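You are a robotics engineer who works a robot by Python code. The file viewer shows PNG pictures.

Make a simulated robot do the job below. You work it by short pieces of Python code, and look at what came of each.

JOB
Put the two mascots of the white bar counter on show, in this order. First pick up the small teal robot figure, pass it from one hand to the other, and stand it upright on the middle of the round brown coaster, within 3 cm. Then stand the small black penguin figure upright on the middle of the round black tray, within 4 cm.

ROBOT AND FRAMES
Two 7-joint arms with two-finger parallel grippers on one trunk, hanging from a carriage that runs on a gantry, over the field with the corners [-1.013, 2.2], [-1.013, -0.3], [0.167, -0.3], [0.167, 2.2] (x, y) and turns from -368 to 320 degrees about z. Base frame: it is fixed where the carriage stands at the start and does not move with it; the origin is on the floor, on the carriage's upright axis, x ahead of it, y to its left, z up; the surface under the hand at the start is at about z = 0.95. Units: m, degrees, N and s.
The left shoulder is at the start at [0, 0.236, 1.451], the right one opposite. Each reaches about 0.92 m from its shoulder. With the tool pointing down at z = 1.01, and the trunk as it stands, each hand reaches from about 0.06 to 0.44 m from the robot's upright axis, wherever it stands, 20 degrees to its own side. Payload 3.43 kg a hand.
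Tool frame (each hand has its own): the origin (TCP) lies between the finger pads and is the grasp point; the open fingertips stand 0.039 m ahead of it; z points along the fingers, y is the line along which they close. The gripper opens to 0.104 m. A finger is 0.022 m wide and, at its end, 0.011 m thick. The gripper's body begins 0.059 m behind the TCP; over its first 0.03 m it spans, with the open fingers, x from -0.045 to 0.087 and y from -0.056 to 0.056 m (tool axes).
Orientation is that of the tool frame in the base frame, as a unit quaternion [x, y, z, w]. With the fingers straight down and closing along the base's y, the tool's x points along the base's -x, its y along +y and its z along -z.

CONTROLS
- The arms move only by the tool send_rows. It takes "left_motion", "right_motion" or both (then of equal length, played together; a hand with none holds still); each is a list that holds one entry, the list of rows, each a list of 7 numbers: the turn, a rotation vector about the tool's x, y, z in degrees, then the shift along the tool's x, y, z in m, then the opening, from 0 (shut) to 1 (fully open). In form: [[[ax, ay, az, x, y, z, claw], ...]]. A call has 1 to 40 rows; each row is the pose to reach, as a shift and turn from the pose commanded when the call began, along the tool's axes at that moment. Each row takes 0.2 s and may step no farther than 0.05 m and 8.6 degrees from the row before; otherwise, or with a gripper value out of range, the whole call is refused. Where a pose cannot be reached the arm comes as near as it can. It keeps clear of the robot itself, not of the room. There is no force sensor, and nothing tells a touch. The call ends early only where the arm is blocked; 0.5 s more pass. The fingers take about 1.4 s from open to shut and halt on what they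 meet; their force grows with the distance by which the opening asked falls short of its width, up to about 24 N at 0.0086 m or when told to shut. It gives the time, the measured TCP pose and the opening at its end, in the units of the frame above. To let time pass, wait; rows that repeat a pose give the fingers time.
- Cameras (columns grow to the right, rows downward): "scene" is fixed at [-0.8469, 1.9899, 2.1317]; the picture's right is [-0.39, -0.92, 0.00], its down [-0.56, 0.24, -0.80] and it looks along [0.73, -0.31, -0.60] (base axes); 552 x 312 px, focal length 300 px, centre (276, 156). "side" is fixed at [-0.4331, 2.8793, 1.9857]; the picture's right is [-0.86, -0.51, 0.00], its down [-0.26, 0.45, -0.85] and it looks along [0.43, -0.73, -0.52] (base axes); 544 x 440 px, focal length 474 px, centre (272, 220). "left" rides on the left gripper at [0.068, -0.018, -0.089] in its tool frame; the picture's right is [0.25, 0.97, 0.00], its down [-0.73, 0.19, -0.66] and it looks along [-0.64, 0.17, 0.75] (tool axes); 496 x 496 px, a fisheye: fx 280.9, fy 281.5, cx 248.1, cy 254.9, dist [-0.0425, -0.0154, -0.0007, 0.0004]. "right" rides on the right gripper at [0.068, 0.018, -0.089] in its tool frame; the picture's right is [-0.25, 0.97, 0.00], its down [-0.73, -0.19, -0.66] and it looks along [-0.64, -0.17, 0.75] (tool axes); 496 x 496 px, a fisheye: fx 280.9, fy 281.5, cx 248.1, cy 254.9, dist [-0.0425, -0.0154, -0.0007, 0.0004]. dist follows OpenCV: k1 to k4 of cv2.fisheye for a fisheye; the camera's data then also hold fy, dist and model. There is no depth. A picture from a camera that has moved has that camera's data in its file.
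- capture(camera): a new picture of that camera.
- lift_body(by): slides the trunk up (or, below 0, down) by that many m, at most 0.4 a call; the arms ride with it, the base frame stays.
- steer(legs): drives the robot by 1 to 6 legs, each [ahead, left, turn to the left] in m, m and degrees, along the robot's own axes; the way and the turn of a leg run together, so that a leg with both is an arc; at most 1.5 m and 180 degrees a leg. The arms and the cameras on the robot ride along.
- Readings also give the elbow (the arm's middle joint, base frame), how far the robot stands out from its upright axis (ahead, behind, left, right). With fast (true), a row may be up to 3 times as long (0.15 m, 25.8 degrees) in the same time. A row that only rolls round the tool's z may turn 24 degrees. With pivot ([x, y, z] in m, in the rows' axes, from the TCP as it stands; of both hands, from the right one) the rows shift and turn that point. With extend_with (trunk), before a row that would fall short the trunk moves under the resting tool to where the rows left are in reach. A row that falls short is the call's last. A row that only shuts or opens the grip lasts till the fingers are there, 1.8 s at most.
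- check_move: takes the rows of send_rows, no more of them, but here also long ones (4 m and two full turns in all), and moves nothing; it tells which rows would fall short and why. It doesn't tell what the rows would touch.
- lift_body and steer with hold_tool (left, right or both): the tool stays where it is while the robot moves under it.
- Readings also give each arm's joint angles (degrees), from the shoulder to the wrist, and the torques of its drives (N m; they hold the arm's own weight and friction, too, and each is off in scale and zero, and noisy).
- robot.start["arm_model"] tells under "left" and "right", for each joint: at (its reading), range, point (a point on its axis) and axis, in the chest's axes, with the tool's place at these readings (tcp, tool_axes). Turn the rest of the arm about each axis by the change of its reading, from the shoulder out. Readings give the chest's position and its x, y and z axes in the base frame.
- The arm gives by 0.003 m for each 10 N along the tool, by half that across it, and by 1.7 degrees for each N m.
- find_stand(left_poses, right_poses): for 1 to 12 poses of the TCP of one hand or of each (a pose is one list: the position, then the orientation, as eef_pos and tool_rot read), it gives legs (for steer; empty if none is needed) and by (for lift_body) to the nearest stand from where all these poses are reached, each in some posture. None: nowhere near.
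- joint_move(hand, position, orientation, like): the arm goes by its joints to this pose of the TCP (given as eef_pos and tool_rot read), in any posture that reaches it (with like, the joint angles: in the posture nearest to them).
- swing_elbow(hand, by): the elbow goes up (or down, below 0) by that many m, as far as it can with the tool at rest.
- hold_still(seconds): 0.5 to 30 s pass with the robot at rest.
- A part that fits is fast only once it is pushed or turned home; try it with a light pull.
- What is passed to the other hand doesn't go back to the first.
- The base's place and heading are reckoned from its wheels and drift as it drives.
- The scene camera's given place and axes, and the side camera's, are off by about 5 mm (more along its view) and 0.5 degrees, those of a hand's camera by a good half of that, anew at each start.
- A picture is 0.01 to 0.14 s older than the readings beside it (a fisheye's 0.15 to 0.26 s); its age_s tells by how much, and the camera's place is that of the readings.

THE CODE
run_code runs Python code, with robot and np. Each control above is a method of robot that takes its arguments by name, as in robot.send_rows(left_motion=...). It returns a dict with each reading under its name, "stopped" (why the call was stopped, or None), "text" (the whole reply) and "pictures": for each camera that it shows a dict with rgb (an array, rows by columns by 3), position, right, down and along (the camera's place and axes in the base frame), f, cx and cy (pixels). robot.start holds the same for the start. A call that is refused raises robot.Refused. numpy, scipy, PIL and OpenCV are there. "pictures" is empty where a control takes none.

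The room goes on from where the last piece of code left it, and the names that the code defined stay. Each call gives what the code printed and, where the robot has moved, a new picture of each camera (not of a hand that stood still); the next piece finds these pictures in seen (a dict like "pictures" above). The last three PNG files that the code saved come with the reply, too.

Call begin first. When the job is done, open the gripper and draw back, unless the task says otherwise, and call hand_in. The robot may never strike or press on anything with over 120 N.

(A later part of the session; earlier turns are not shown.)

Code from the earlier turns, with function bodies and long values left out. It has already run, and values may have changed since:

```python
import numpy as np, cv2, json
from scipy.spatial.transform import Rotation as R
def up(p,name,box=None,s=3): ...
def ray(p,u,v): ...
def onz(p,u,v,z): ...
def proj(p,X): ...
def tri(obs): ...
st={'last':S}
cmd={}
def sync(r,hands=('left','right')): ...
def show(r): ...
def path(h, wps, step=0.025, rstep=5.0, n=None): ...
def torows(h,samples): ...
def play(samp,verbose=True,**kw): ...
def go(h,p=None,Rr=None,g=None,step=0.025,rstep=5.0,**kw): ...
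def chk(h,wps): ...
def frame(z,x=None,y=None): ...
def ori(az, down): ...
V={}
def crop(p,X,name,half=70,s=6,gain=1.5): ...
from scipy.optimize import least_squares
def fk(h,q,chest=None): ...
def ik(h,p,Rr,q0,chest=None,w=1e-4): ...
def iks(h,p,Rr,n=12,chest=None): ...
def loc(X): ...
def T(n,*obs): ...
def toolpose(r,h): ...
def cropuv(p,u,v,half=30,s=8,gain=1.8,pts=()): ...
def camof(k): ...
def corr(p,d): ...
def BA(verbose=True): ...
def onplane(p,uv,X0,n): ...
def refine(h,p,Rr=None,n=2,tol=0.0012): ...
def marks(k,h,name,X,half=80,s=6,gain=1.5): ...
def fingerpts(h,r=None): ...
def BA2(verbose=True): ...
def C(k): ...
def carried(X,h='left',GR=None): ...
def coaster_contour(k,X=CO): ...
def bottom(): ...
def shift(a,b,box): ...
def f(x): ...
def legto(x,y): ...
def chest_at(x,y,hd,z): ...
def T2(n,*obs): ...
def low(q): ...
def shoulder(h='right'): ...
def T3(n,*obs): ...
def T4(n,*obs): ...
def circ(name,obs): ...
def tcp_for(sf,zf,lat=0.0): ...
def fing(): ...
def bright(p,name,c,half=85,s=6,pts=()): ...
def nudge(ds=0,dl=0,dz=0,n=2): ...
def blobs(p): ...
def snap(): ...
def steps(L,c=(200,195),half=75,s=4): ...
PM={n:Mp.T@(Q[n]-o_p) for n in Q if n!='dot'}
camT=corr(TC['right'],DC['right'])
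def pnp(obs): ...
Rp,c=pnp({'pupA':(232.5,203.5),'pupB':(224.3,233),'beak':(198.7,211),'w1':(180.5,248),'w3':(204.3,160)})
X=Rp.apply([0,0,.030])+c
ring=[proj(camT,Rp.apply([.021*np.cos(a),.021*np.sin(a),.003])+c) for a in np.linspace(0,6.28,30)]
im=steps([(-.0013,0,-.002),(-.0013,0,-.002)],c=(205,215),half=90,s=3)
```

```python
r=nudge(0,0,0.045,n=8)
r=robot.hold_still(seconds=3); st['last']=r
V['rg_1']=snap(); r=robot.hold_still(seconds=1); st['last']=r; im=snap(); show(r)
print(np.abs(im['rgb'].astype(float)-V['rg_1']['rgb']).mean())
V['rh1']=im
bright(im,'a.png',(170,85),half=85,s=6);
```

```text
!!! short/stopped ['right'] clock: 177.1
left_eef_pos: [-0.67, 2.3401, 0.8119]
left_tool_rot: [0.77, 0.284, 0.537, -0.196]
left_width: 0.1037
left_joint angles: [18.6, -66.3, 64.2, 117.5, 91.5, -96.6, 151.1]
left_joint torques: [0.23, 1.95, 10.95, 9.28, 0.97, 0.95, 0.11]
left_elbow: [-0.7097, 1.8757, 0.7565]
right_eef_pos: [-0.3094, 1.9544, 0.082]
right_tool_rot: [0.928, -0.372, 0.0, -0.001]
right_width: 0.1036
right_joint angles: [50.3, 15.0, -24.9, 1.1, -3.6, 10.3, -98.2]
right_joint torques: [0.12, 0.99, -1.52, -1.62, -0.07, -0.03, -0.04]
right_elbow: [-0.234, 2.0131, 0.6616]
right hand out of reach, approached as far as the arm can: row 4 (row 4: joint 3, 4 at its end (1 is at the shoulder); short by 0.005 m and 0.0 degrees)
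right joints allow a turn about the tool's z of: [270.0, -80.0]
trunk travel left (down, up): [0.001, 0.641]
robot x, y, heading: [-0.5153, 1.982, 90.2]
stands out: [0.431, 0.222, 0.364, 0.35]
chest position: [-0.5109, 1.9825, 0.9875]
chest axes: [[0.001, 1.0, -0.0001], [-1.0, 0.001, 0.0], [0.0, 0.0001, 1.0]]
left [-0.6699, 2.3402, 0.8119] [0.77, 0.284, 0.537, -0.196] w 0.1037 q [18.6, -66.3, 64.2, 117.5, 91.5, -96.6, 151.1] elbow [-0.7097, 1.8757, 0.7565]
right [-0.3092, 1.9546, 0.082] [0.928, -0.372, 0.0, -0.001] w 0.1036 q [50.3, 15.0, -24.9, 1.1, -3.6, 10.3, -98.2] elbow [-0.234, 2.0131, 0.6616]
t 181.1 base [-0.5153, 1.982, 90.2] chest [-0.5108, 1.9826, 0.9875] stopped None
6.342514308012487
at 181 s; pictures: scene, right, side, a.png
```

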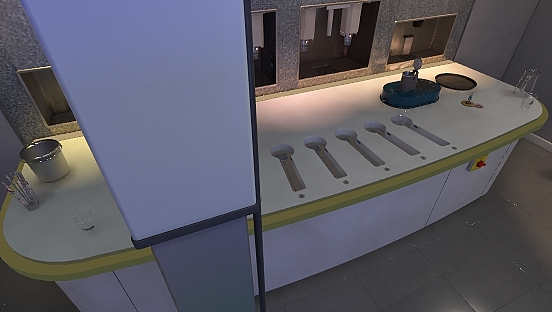

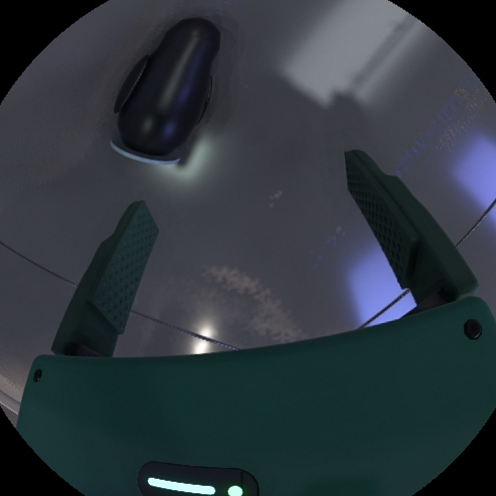

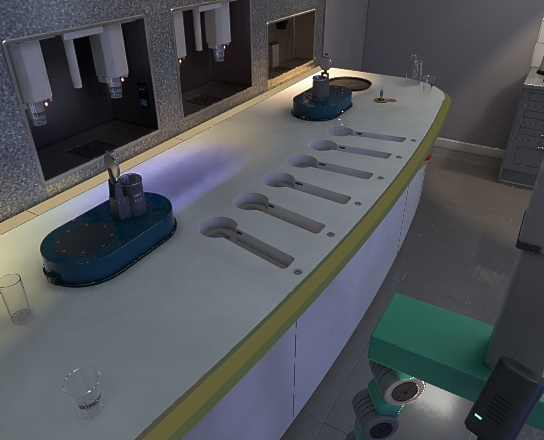

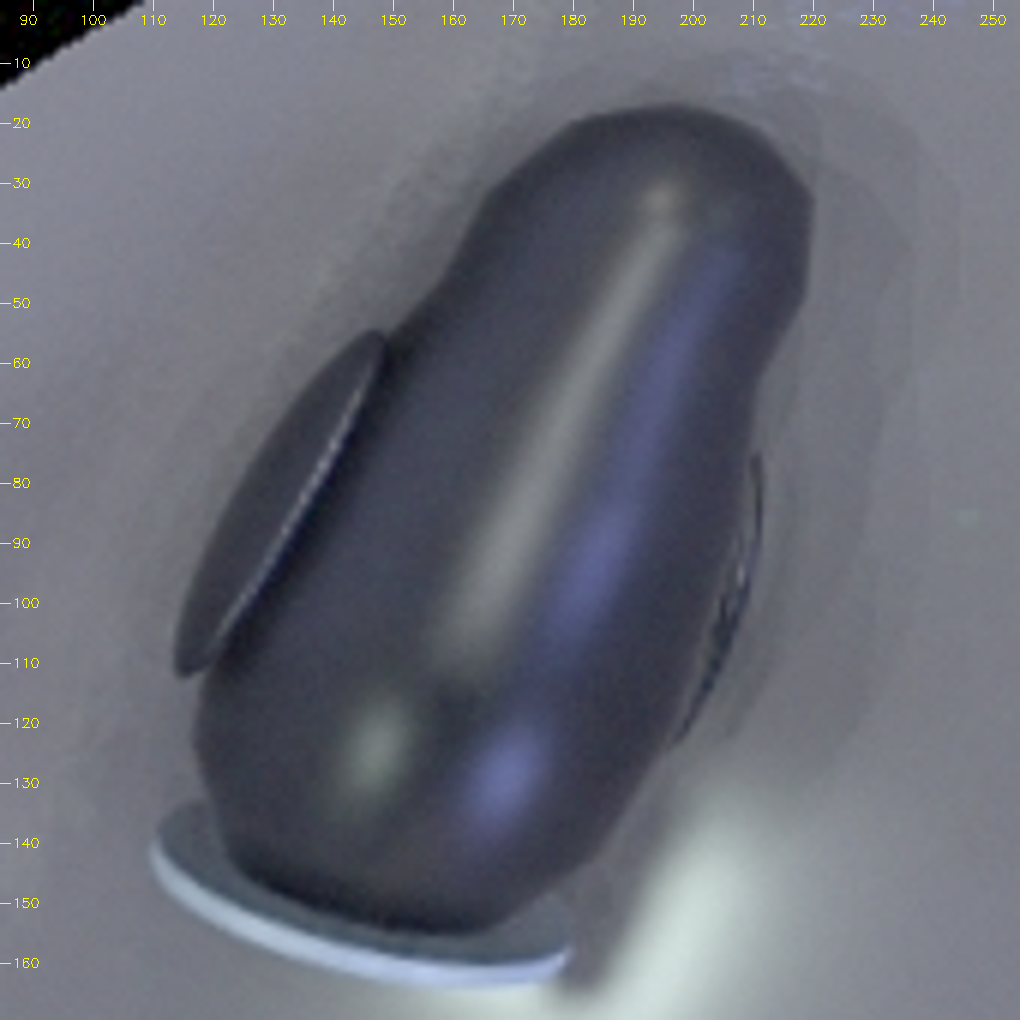

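```python
e1=onz(C('rh1'),110,141,.029);e2=onz(C('rh1'),179.5,157,.029);hh=onz(C('rh1'),191,42,.019)
dcn=(e1+e2)/2; print(dcn,hh,np.linalg.norm(e1-e2),np.degrees(np.arctan2(*(hh-dcn)[1::-1])),np.linalg.norm((hh-dcn)[:2]))
r=robot.lift_body(by=0.08); sync(r); show(r)
```

```text
[-0.2504  1.9673  0.029 ] [-0.2443  1.9034  0.019 ] 0.04297121392780776 -84.55537218675649 0.06423250777522933
left [-0.6708, 2.34, 0.8905] [0.77, 0.284, 0.537, -0.196] w 0.1037 q [18.7, -66.3, 64.2, 117.5, 91.5, -96.6, 151.0] elbow [-0.7093, 1.873, 0.8373]
right [-0.3094, 1.955, 0.163] [0.928, -0.372, 0.0, -0.001] w 0.1036 q [50.2, 15.7, -27.1, 3.0, -3.5, 9.9, -98.0] elbow [-0.2392, 2.0124, 0.7459]
t 182.6 base [-0.5153, 1.982, 90.2] chest [-0.5127, 1.9824, 1.0669] stopped None
at 183 s; pictures: scene, right, left, side
```

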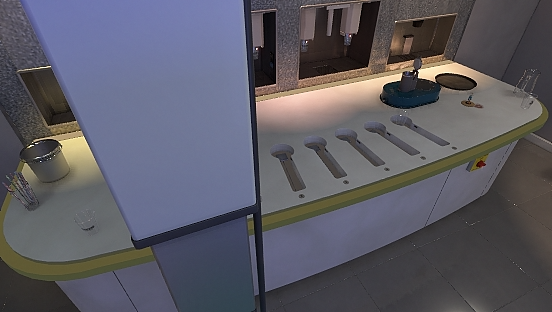

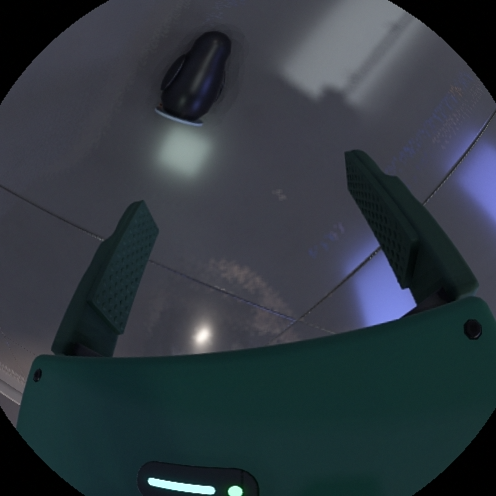

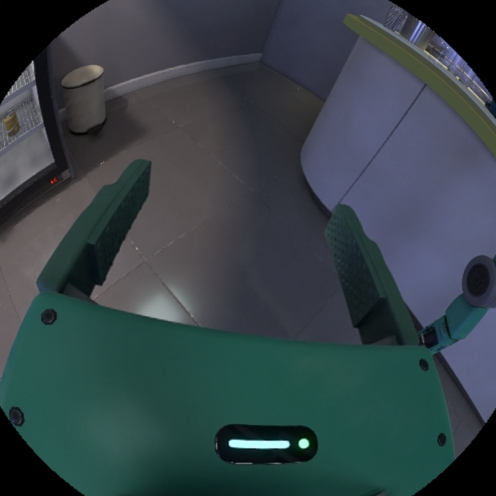

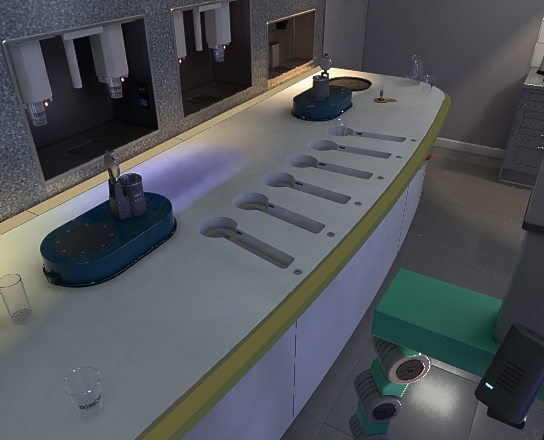

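```python
D0=dcn*[1,1,0]; AX2=-84.6; a2=np.array([np.cos(np.radians(AX2)),np.sin(np.radians(AX2)),0]); oW2=ori(AX2+90,90); x2=oW2.apply([1,0,0])
sh=shoulder(); d=(D0-0.045*a2)-sh; bx,by,bh=st['last']['robot x, y, heading']
r=robot.steer(legs=[legto(bx+d[0],by+d[1])]); sync(r)
print((shoulder()-D0)@a2,(shoulder()-D0)@x2)
pT=D0+0.05*a2+[0,0,0.195]
qT,e=ik('right',pT,oW2,[-5,-30,-3,50,5,-20,-95]); print(np.round(qT),e)
r=robot.joint_move(hand='right',position=list(map(float,pT)),orientation=list(map(float,oW2.as_quat())),like=list(map(float,qT))); sync(r)
r=robot.lift_body(by=r['trunk travel left (down, up)'][0]); sync(r); show(r); print(r['trunk travel left (down, up)'])
V['rh2']=snap(); bright(V['rh2'],'a.png',proj(C('rh2'),D0+0.038*a2+[0,0,.025]),half=75,s=7)
r=go('right',D0+0.05*a2+0.075*x2+[0,0,0.105],oW2,step=0.01,verbose=False)
V['rh3']=snap(); bright(V['rh3'],'b.png',proj(C('rh3'),D0+0.038*a2+[0,0,.025]),half=75,s=7)
r=go('right',D0+0.05*a2-0.055*x2+[0,0,0.105],oW2,step=0.01)
V['rh4']=snap(); bright(V['rh4'],'c.png',proj(C('rh4'),D0+0.038*a2+[0,0,.025]),half=85,s=6);
```

```text
-0.04296352325851945 -0.00035502986451722217
[ -6. -34.  -4.  55.   5. -19. -85.] 2.6498343232028586e-08
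left [-0.648, 2.3678, 0.8115] [0.77, 0.282, 0.538, -0.196] w 0.1037 q [18.7, -66.1, 64.0, 117.6, 91.5, -96.7, 151.0] elbow [-0.6893, 1.9015, 0.7592]
right [-0.2458, 1.9161, 0.1154] [0.999, 0.048, 0.001, 0.001] w 0.1036 q [-4.5, -28.4, -15.7, 60.2, 4.7, -18.7, -86.3] elbow [-0.2417, 1.8474, 0.7011]
t 188.8 base [-0.4897, 2.0099, 89.9] chest [-0.4896, 2.0113, 0.9877] stopped None
[0.0, 0.64]
left [-0.6479, 2.368, 0.811] [0.769, 0.282, 0.539, -0.196] w 0.1037 q [18.7, -66.1, 63.9, 117.5, 91.5, -96.6, 151.0] elbow [-0.6893, 1.9015, 0.7592]
right [-0.3015, 1.9155, 0.1056] [0.999, 0.048, 0.001, 0.001] w 0.1036 q [26.5, -26.0, -15.7, 54.0, 3.2, -14.3, -118.2] elbow [-0.3206, 1.8776, 0.6959]
t 194.6 base [-0.4897, 2.01, 89.9] chest [-0.4895, 2.0115, 0.9877] stopped None
at 195 s; pictures: scene, right, left, side, a.png, b.png, c.png
```

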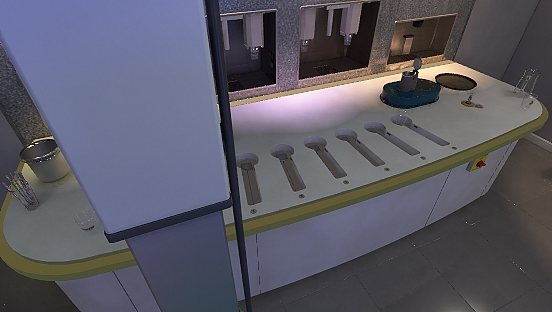

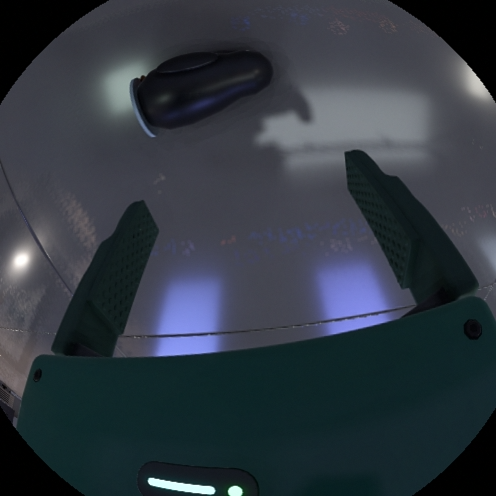

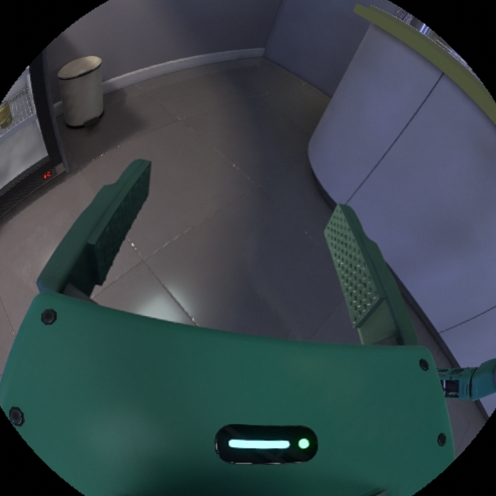

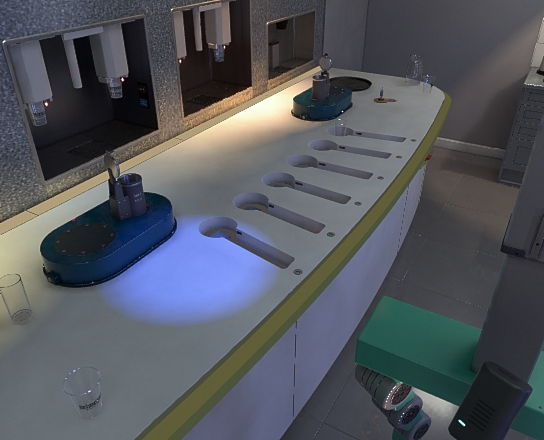

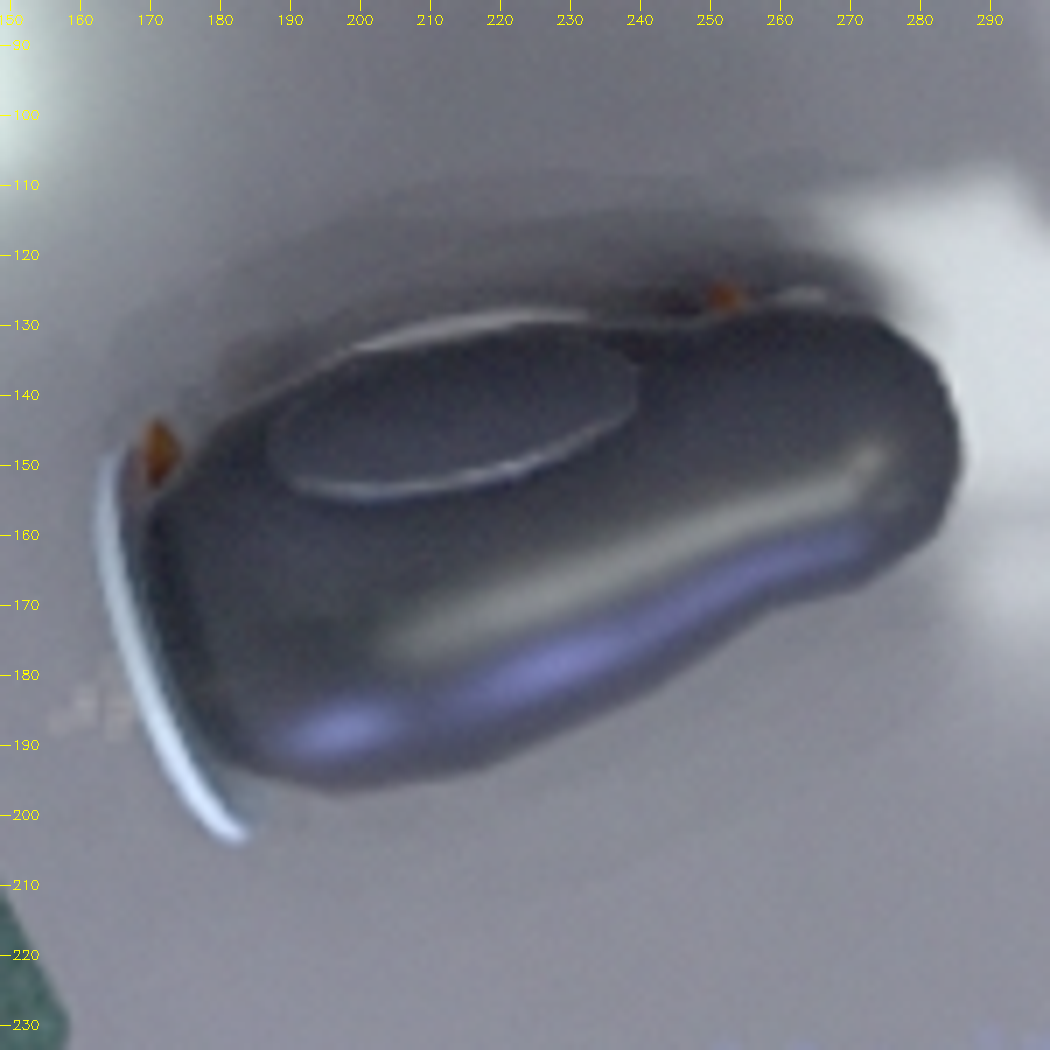

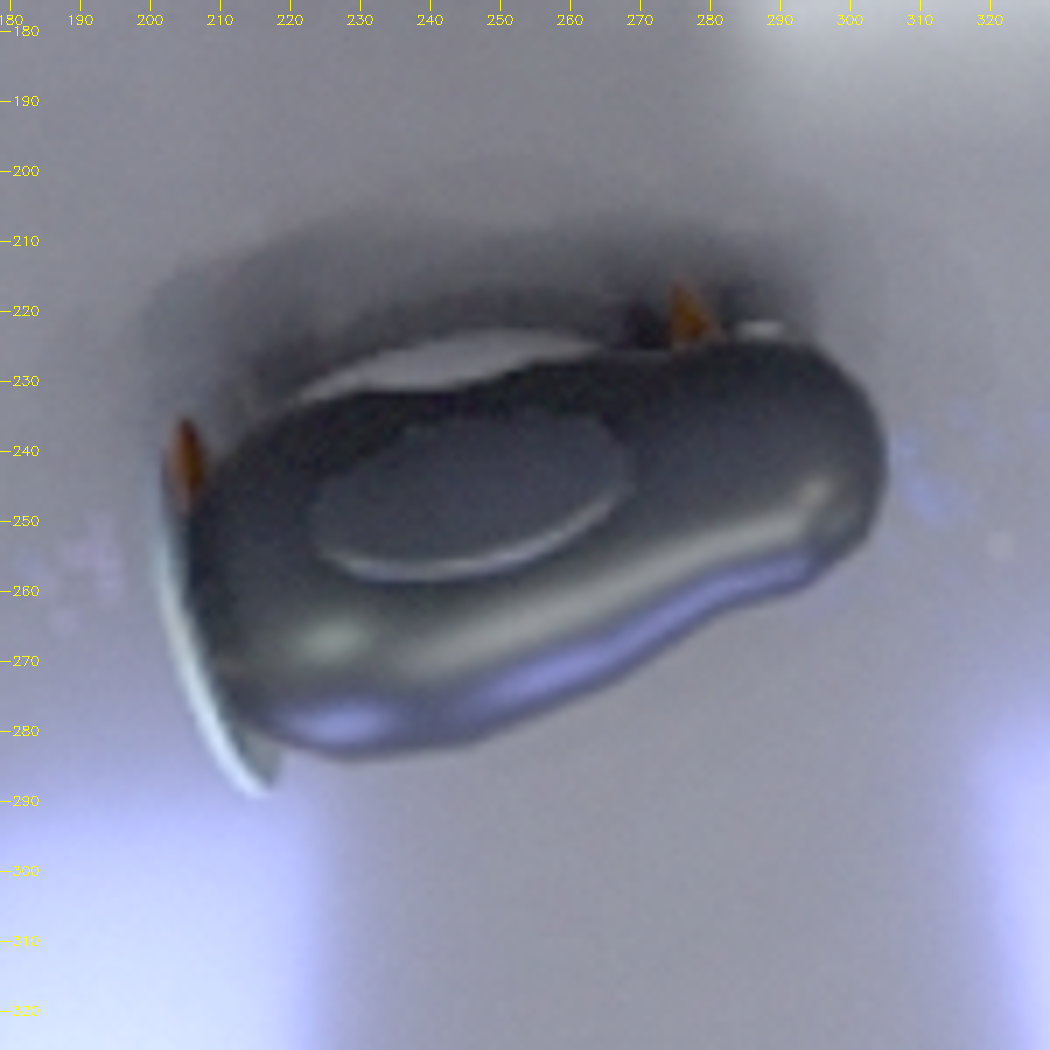

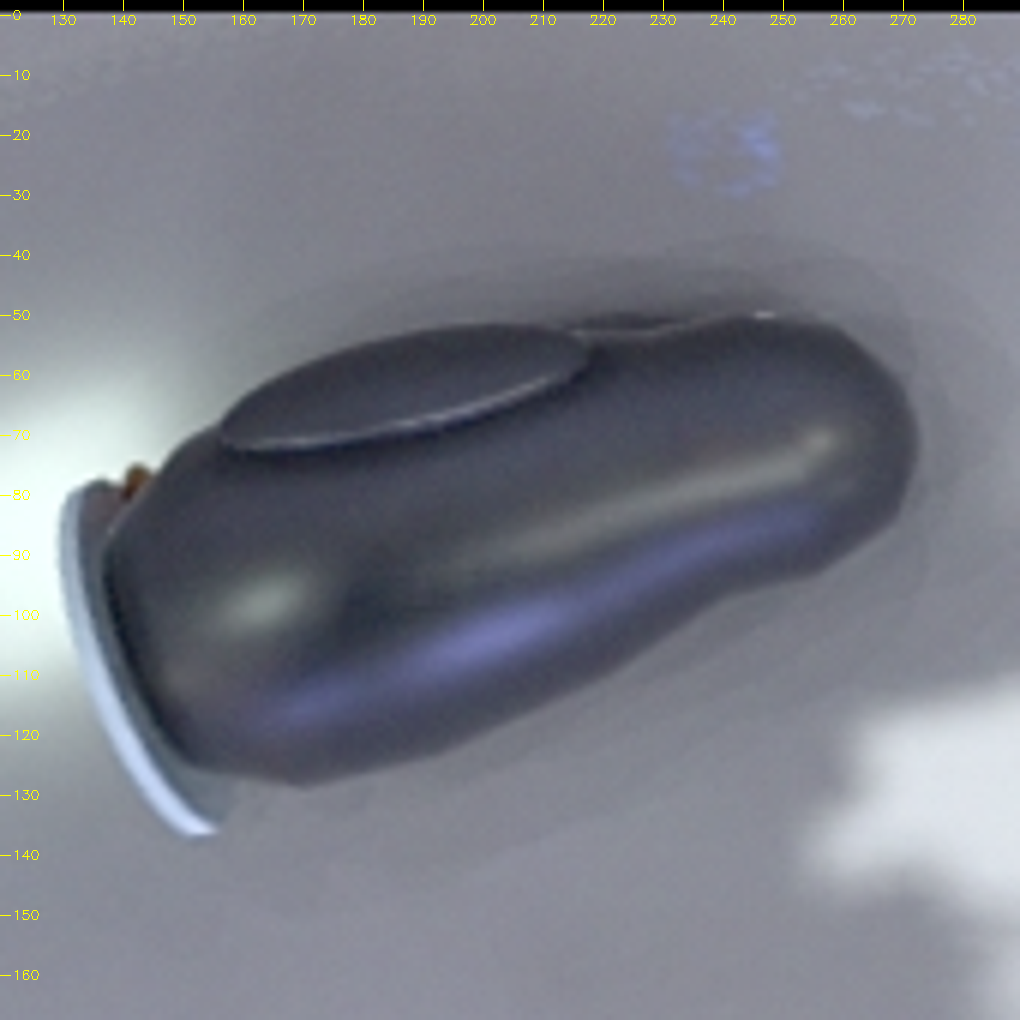

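```python
def fitrim(obs,c0,n0,Rfix=None):
    rs=[ray(C(k),*q) for k in obs for q in obs[k]]; ang=np.linspace(0,2*np.pi,720)
    def f(x):
        n=np.array([np.cos(x[3])*np.cos(x[4]),np.sin(x[3])*np.cos(x[4]),np.sin(x[4])]); b1=np.cross([0,0,1],n);b1/=np.linalg.norm(b1);b2=np.cross(n,b1)
        pts=x[:3]+(Rfix or x[5])*(np.outer(np.cos(ang),b1)+np.outer(np.sin(ang),b2))
        out=[]
        for o,d in rs:
            vis=(pts-x[:3])@(o-x[:3])>-0.0008
            out.append(np.linalg.norm(np.cross(pts[vis]-o,d),axis=1).min()*1000)
        return np.r_[out,(x[5]-.021)*1000]
    s=least_squares(f,np.r_[c0,n0,.021],x_scale=[.003]*3+[.1,.1,.003],diff_step=None)
    print('rim',s.x[:3],np.degrees(s.x[3:5]),s.x[5],'rms',np.sqrt(np.mean(s.fun**2))); return s.x
def fitsph(obs,c0):
    rs=[ray(C(k),*q) for k in obs for q in obs[k]]
    s=least_squares(lambda x:[1000*(np.linalg.norm(np.cross(x[:3]-o,d))-x[3]) for o,d in rs],np.r_[c0,.015],x_scale=.003)
    print('sphere',s.x,'rms',np.sqrt(np.mean(s.fun**2))); return s.x
rimx=fitrim({'rh2':[(164.5,150),(163.6,158),(165,168),(168.5,180),(173,191),(178,199.5),(182.3,202.7)],'rh3':[(200.8,243),(201.6,253),(203.5,263),(206.5,273),(210.5,282),(215,288)],'rh4':[(132,81),(131,90),(133,101),(136.7,112),(141.5,123),(147,131.5),(152.5,135.3)]},D0+[0,0,.03],[np.radians(AX2),-.15])
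hs=fitsph({'rh2':[(263,127.7),(274,129.5),(282.5,136),(286,148),(283,159),(272,167)],'rh3':[(286,224),(295,226),(302.5,233),(305.5,243),(302.5,252.5),(294,259)],'rh4':[(246,50.5),(260,53),(269.5,61.5),(272.7,71),(269,83.5),(256,92.7)]},D0+.064*a2+[0,0,.019])
v=hs[:3]-rimx[:3]; print(np.degrees(np.arctan2(v[1],v[0])),np.degrees(np.arcsin(v[2]/np.linalg.norm(v))),np.linalg.norm(v))
```

```text
rim [-0.2503  1.9666  0.0307] [-85.6138  -9.3615] 0.02062739839662127 rms 0.7897321292794539
sphere [-0.2442  1.9027  0.0218  0.0142] rms 0.8527215155177268
-84.60488309473853 -7.940217583801897 0.06484989254772902
at 195 s; pictures: none, as the robot has not moved
```

```python
D0=np.array([rimx[0],rimx[1],0]); 
oW3=oW2*R.from_euler('x',-8,degrees=True); print(oW3.apply([0,0,1])@a2,oW3.apply([0,1,0])[2])
FA=np.array([0,-.0528,.038])
def tcp_for(sf,zf,lat=0.0): return D0+sf*a2+lat*x2+[0,0,zf]-oW3.apply(FA)
print(chk('right',[(tcp_for(0.009,0.062),oW3),(tcp_for(-0.01,0.042),oW3),(tcp_for(-0.028,0.025),oW3),(tcp_for(-0.05,0.028),oW3)]))
r=go('right',tcp_for(0.0095,0.07),oW3,step=0.008,rstep=2,verbose=False)
r=go('right',tcp_for(0.0095,0.058),oW3,step=0.003,verbose=False); refine('right',tcp_for(0.0095,0.058)); show(st['last']); print(fing())
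V['rh5']=snap()
nrm=v/np.linalg.norm(v); b1=np.cross([0,0,1],nrm);b1/=np.linalg.norm(b1);b2=np.cross(nrm,b1)
ring=[rimx[:3]+.0206*(np.cos(a)*b1+np.sin(a)*b2) for a in np.linspace(0,np.pi,13)]
bright(V['rh5'],'a.png',(195,205),pts=[proj(C('rh5'),X) for X in ring+[hs[:3]]]);
```

```text
0.1391731009600655 0.13917310096006547
every row is in reach
right err [ 0.0003 -0.001  -0.0001]
left [-0.6481, 2.368, 0.811] [0.77, 0.282, 0.538, -0.196] w 0.1037 q [18.7, -66.1, 63.9, 117.5, 91.5, -96.6, 151.0] elbow [-0.6893, 1.9015, 0.7592]
right [-0.2447, 1.9094, 0.1029] [0.997, 0.046, 0.003, 0.069] w 0.1036 q [-4.3, -23.5, -14.6, 53.3, 6.7, -26.8, -84.1] elbow [-0.2463, 1.8776, 0.6887]
t 198.9 base [-0.4897, 2.01, 89.9] chest [-0.4897, 2.0115, 0.9877] stopped None
[0.0104 0.0003 0.058 ]
at 199 s; pictures: scene, right, side, a.png
```

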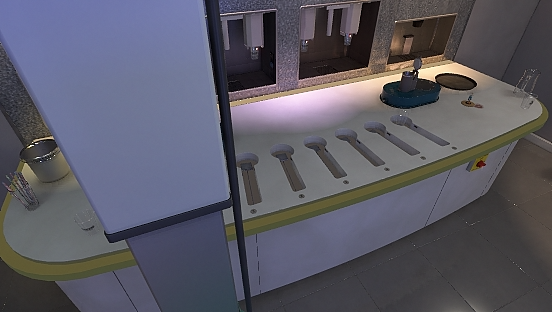

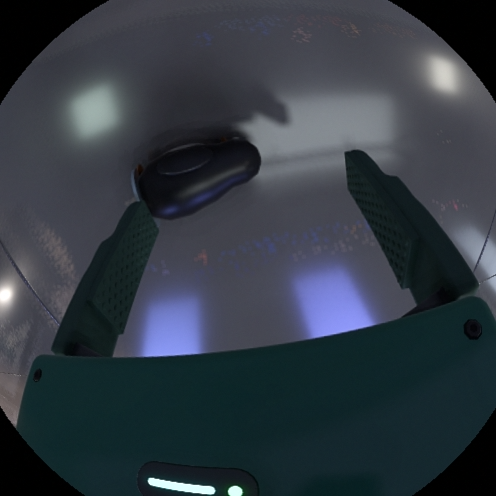

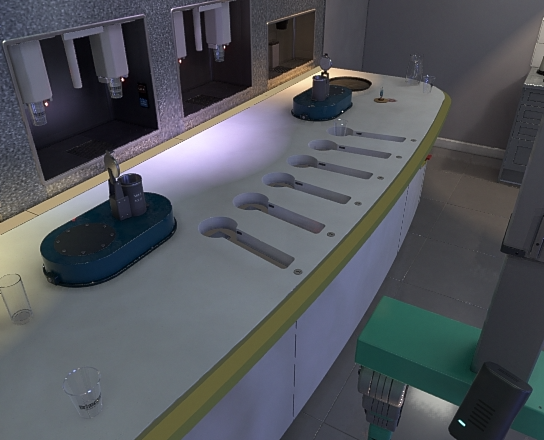

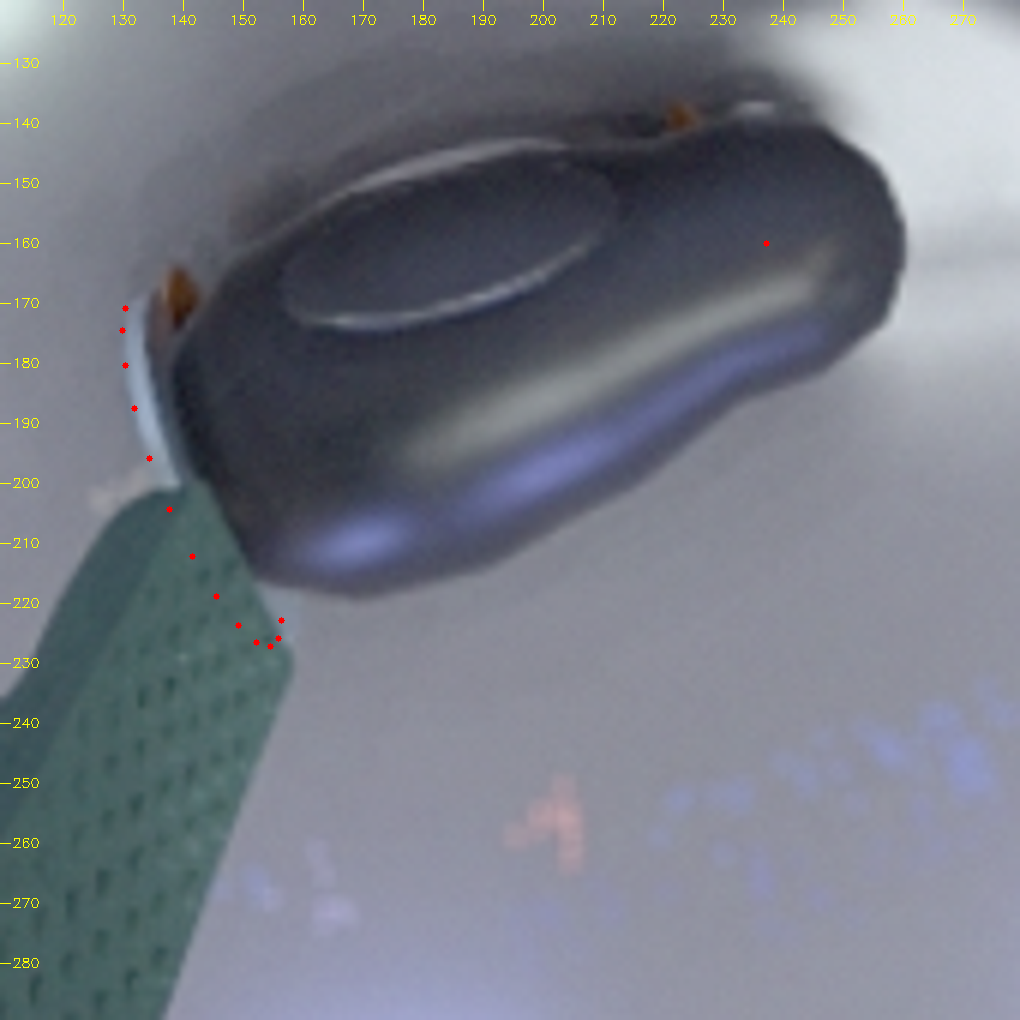

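```python
r=nudge(0,-.0015,-.005,n=3)
im=steps([(0,0,-.002),(-.001,0,-.0015),(-.0015,0,-.0015),(-.0015,0,-.001),(-.003,0,-.001),(-.004,0,-.0008)],c=(210,190),half=85,s=3)
```

```text
[ 0.0093 -0.0005  0.0518] [] [0.32, -6.09, -1.26, 2.08, -0.12, -0.19, -0.03] 0.1036
[ 0.0098 -0.0009  0.0499] [] [-0.48, -5.95, -1.24, 2.2, -0.09, -0.2, 0.02] 0.1036
[ 0.0089 -0.0012  0.0481] [] [-0.12, -6.38, -1.89, 1.45, -0.11, -0.17, -0.01] 0.1036
[ 0.008 -0.001  0.047] [] [0.39, -5.64, -1.55, 1.39, -0.2, -0.19, 0.0] 0.103
[ 0.0051 -0.0007  0.0473] [] [-0.2, -5.58, -1.29, 1.55, -0.07, -0.09, -0.01] 0.103
[-0.0018  0.0001  0.0458] [] [0.0, -5.23, -1.24, 1.67, -0.18, -0.07, 0.03] 0.103
at 206 s; pictures: scene, right, side, a.png
```

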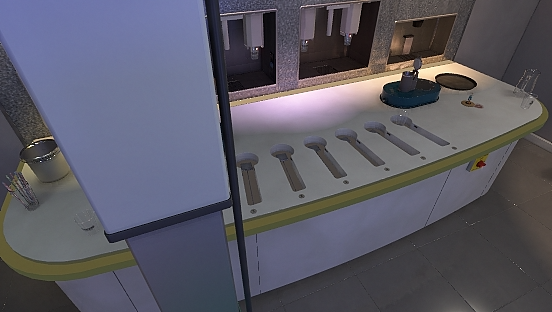

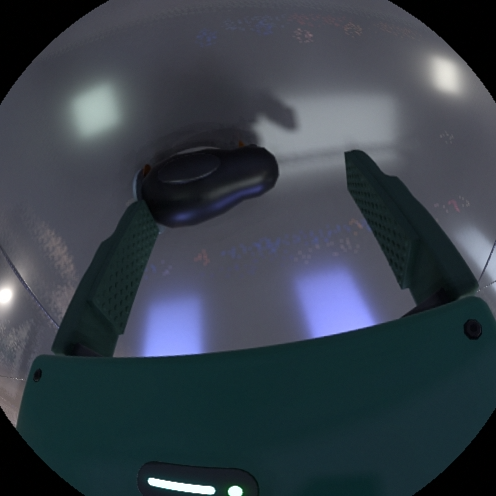

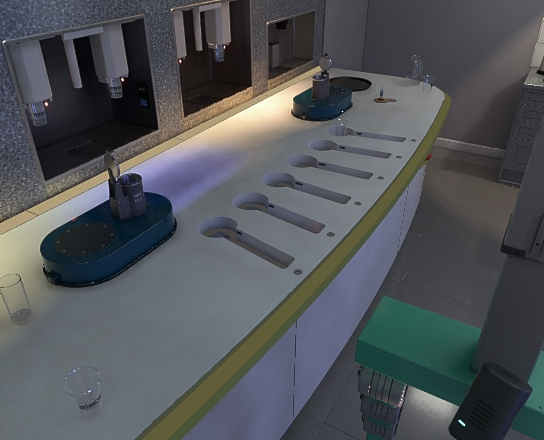

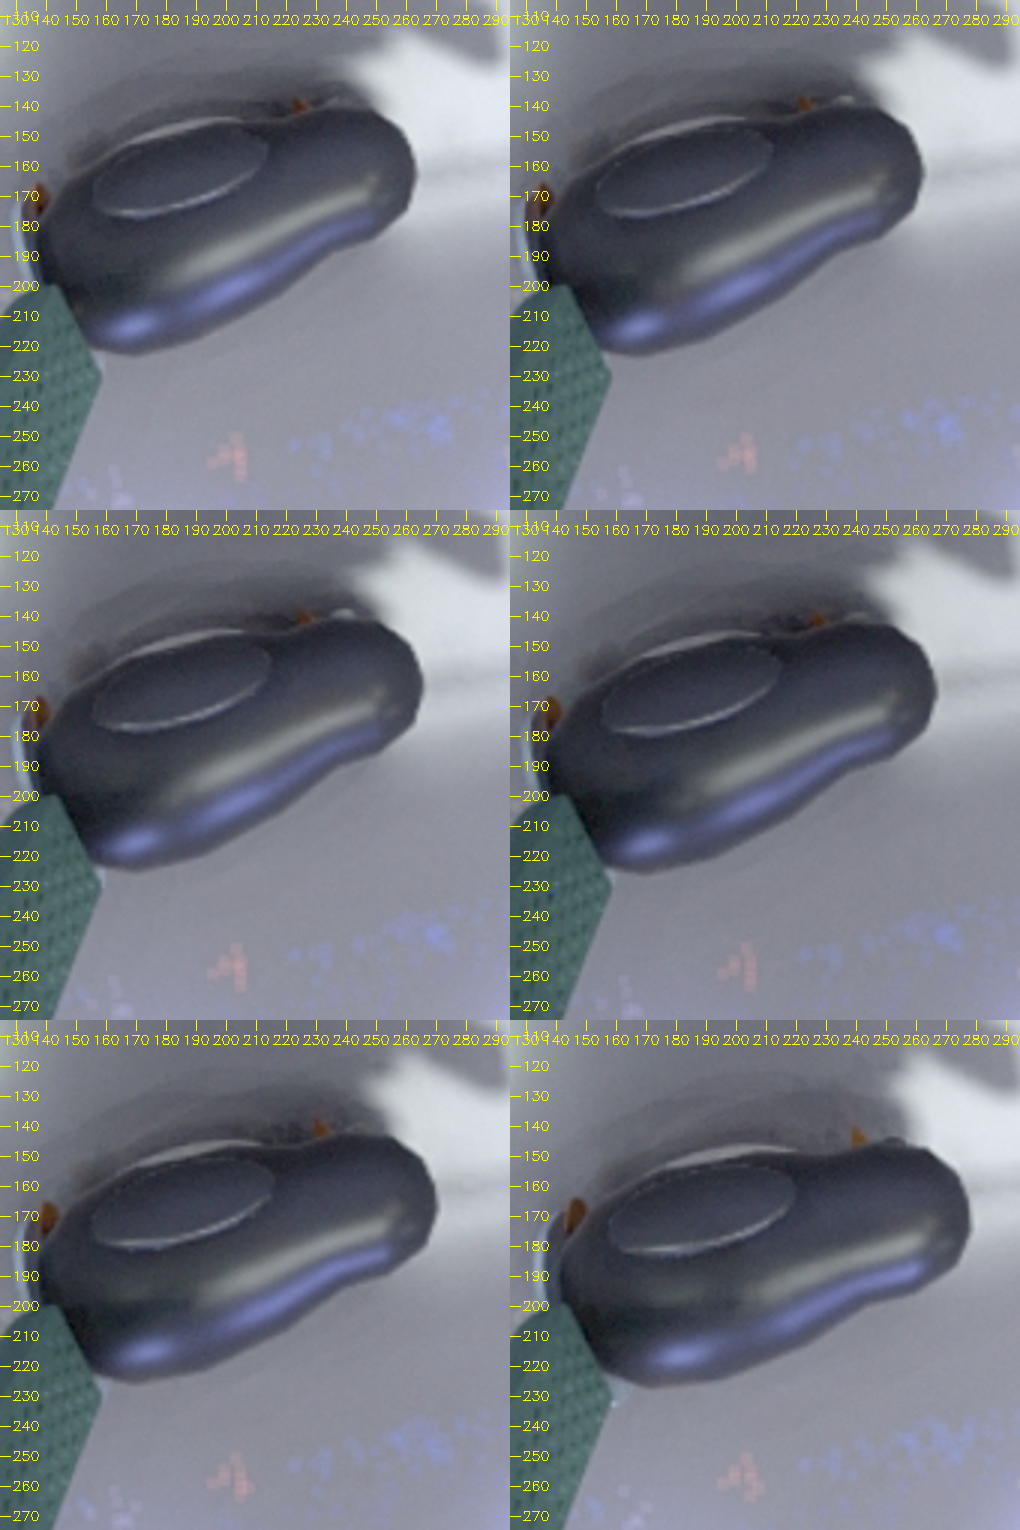

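```python
im=steps([(-.003,0,-.0014),(-.0035,0,-.0012),(-.0035,0,-.0014),(-.003,0,-.0016)],c=(215,200),half=90,s=3)
bright(im,'b.png',(215,200),half=90,s=6);
```

```text
[-0.005   0.0001  0.0455] [] [-0.08, -4.85, -1.35, 1.55, -0.22, -0.19, 0.0] 0.103
[-0.0064 -0.0009  0.0436] [] [-0.44, -4.79, -1.27, 1.24, -0.07, -0.22, 0.03] 0.103
[-0.0116 -0.0005  0.0426] [(253.1, 149.4, 14.0)] [-0.15, -4.76, -1.54, 1.25, -0.2, -0.24, 0.0] 0.103
[-0.0148 -0.0013  0.0412] [(256.5, 152.5, 15.0)] [0.16, -4.92, -1.56, 0.95, -0.21, -0.28, -0.01] 0.103
at 209 s; pictures: scene, right, side, a.png, b.png
```

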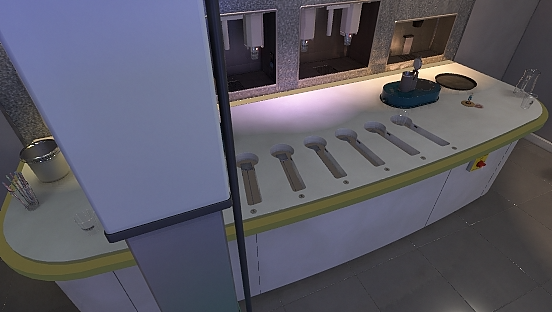

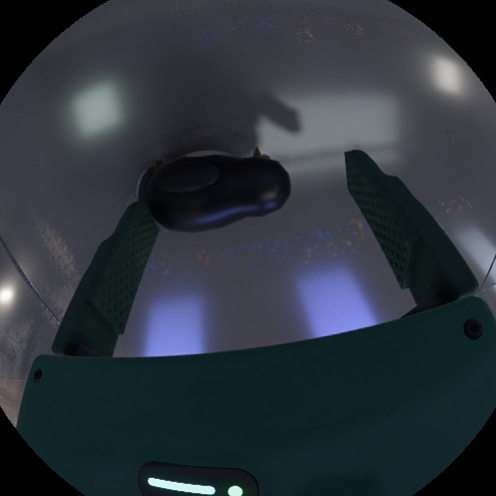

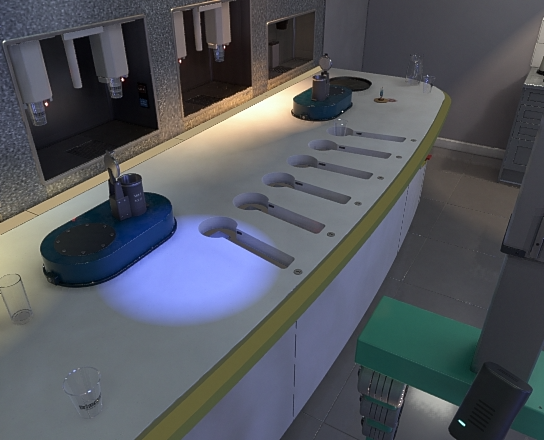

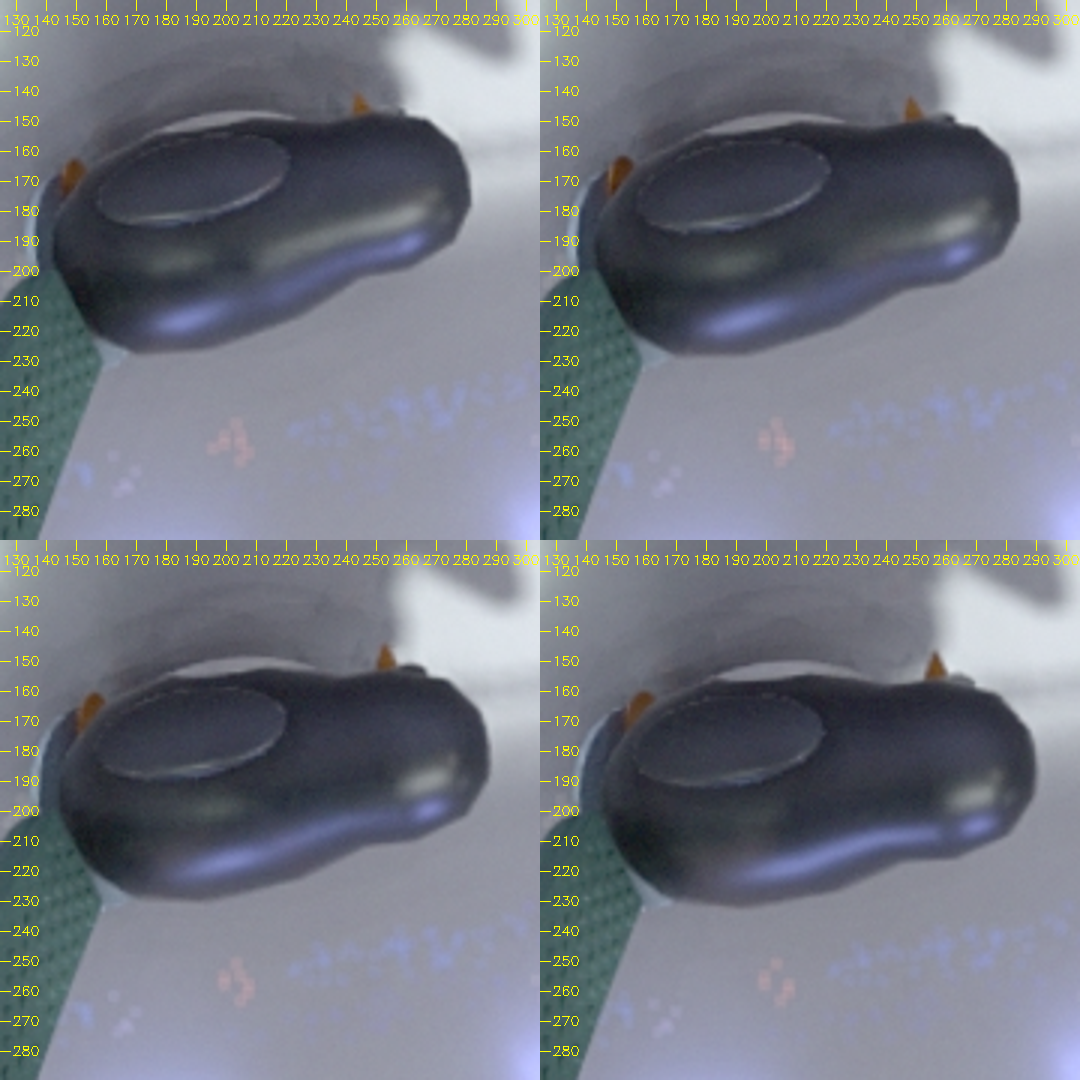

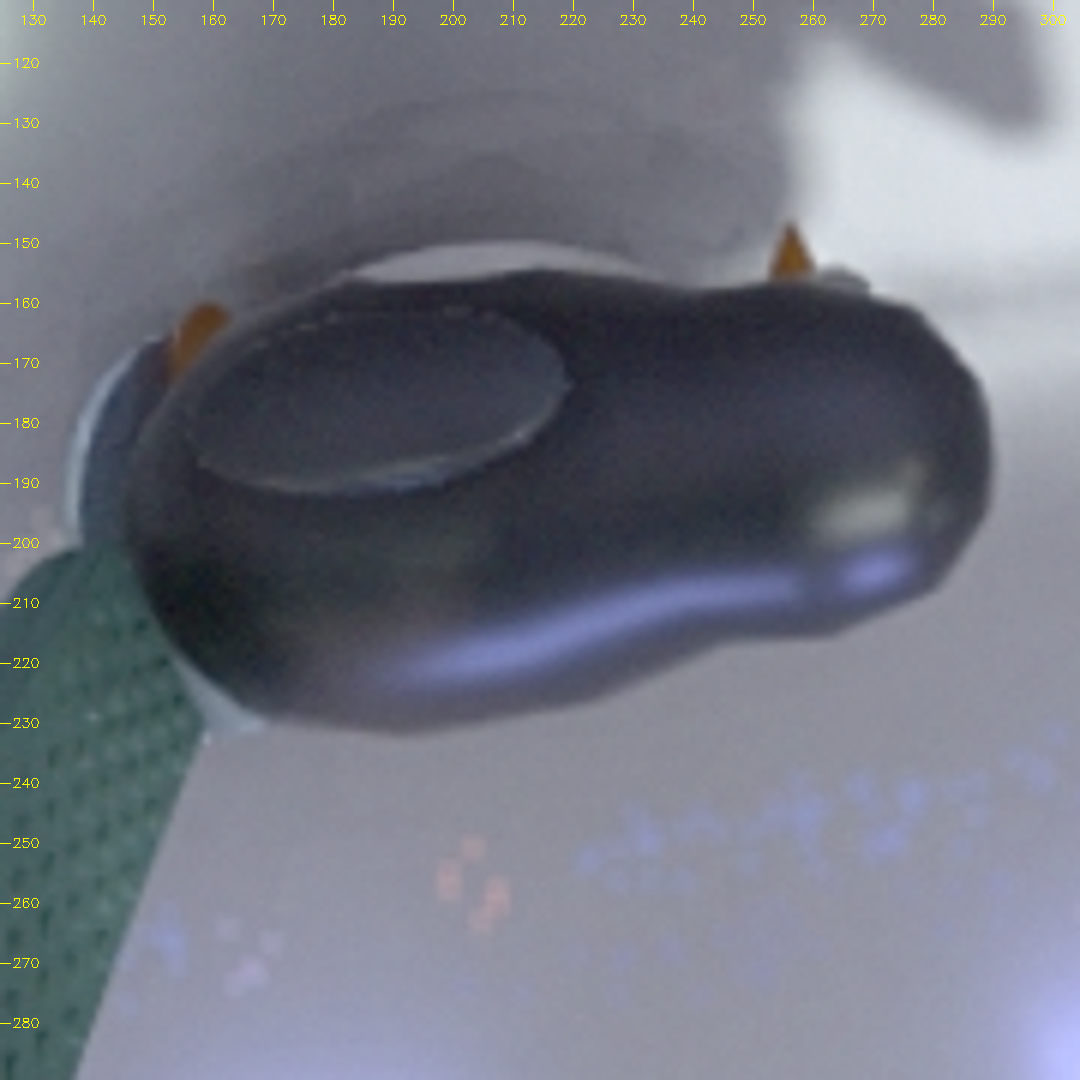

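```python
ax_={'x':np.array([0.005,0,-0.02,0.0,0.4])}
Wf=np.c_[a2,x2,[0,0,1.]]   # work frame axes; origin at the finger's inner corner
def fitaxis(rimp,headp):
    p,Rr=toolpose(st['last'],'right'); M=Wf.T@Rr.as_matrix()
    rr=lambda q:(lambda o,d:(M@(o-FA),M@d))(*ray(camT,*q))
    R1=[rr(q) for q in rimp];R2=[rr(q) for q in headp]; ang=np.linspace(0,2*np.pi,1440)
    def geo(x):
        n=np.array([np.cos(x[3])*np.cos(x[4]),np.sin(x[3])*np.cos(x[4]),np.sin(x[4])]); b1=np.cross([0,0,1],n);b1/=np.linalg.norm(b1);b2=np.cross(n,b1); return n,b1,b2
    def f(x):
        n,b1,b2=geo(x); pts=x[:3]+.0206*(np.outer(np.cos(ang),b1)+np.outer(np.sin(ang),b2)); h=x[:3]+.0648*n
        zb=(x[:3]-.0015*n-.0206*b2)[2]+fing()[2]
        return np.r_[[np.linalg.norm(np.cross(pts-o,d),axis=1).min()*1000 for o,d in R1],[1000*(np.linalg.norm(np.cross(h-o,d))-.0145) for o,d in R2],(zb-.003)*300]
    s=least_squares(f,ax_['x'],x_scale=[.003]*3+[.1,.1],diff_step=1e-3); x=s.x; ax_['x']=x; n,b1,b2=geo(x)
    print('yaw,pitch',np.round(np.degrees(x[3:]),1),'top',x[:3]+.0015*n+.0206*b2,'bottom',x[:3]-.0015*n-.0206*b2,'rms',np.sqrt(np.mean(s.fun**2)))
fitaxis([(136.5,196),(137,187),(139.5,178),(144,170.5),(160,232.5)],[(262,157),(277,161.5),(287,172),(290,186),(281,207),(262,215.5)])
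im=steps([(-.0028,0,-.0020),(-.0026,0,-.0022),(-.0025,0,-.0024),(-.0023,0,-.0025)],c=(210,205),half=90,s=3)
bright(im,'b.png',(210,205),half=90,s=6);
```

```text
yaw,pitch [ 0.9 25. ] top [-0.005  -0.0007  0.0003] bottom [ 0.0097 -0.0005 -0.0383] rms 0.17137058442903158
[-0.0182 -0.001   0.0379] [(259.6, 156.1, 34.0)] [-0.3, -4.14, -1.57, 0.94, -0.26, -0.31, 0.0] 0.103
[-0.0194 -0.0004  0.0358] [(164.3, 160.5, 22.0), (262.8, 163.9, 64.0)] [0.08, -3.21, -0.44, 1.27, -0.15, -0.2, 0.03] 0.103
[-0.0215 -0.      0.0338] [(168.2, 160.2, 32.0), (265.6, 167.7, 62.0)] [0.37, -3.35, -1.08, 1.01, -0.19, -0.28, 0.01] 0.1035
[-0.0227 -0.0013  0.0287] [(171.7, 159.3, 48.0), (263.2, 176.0, 89.0)] [-0.59, -3.53, -0.97, 0.46, -0.08, -0.13, 0.04] 0.1035
at 213 s; pictures: scene, right, side, a.png, b.png
```

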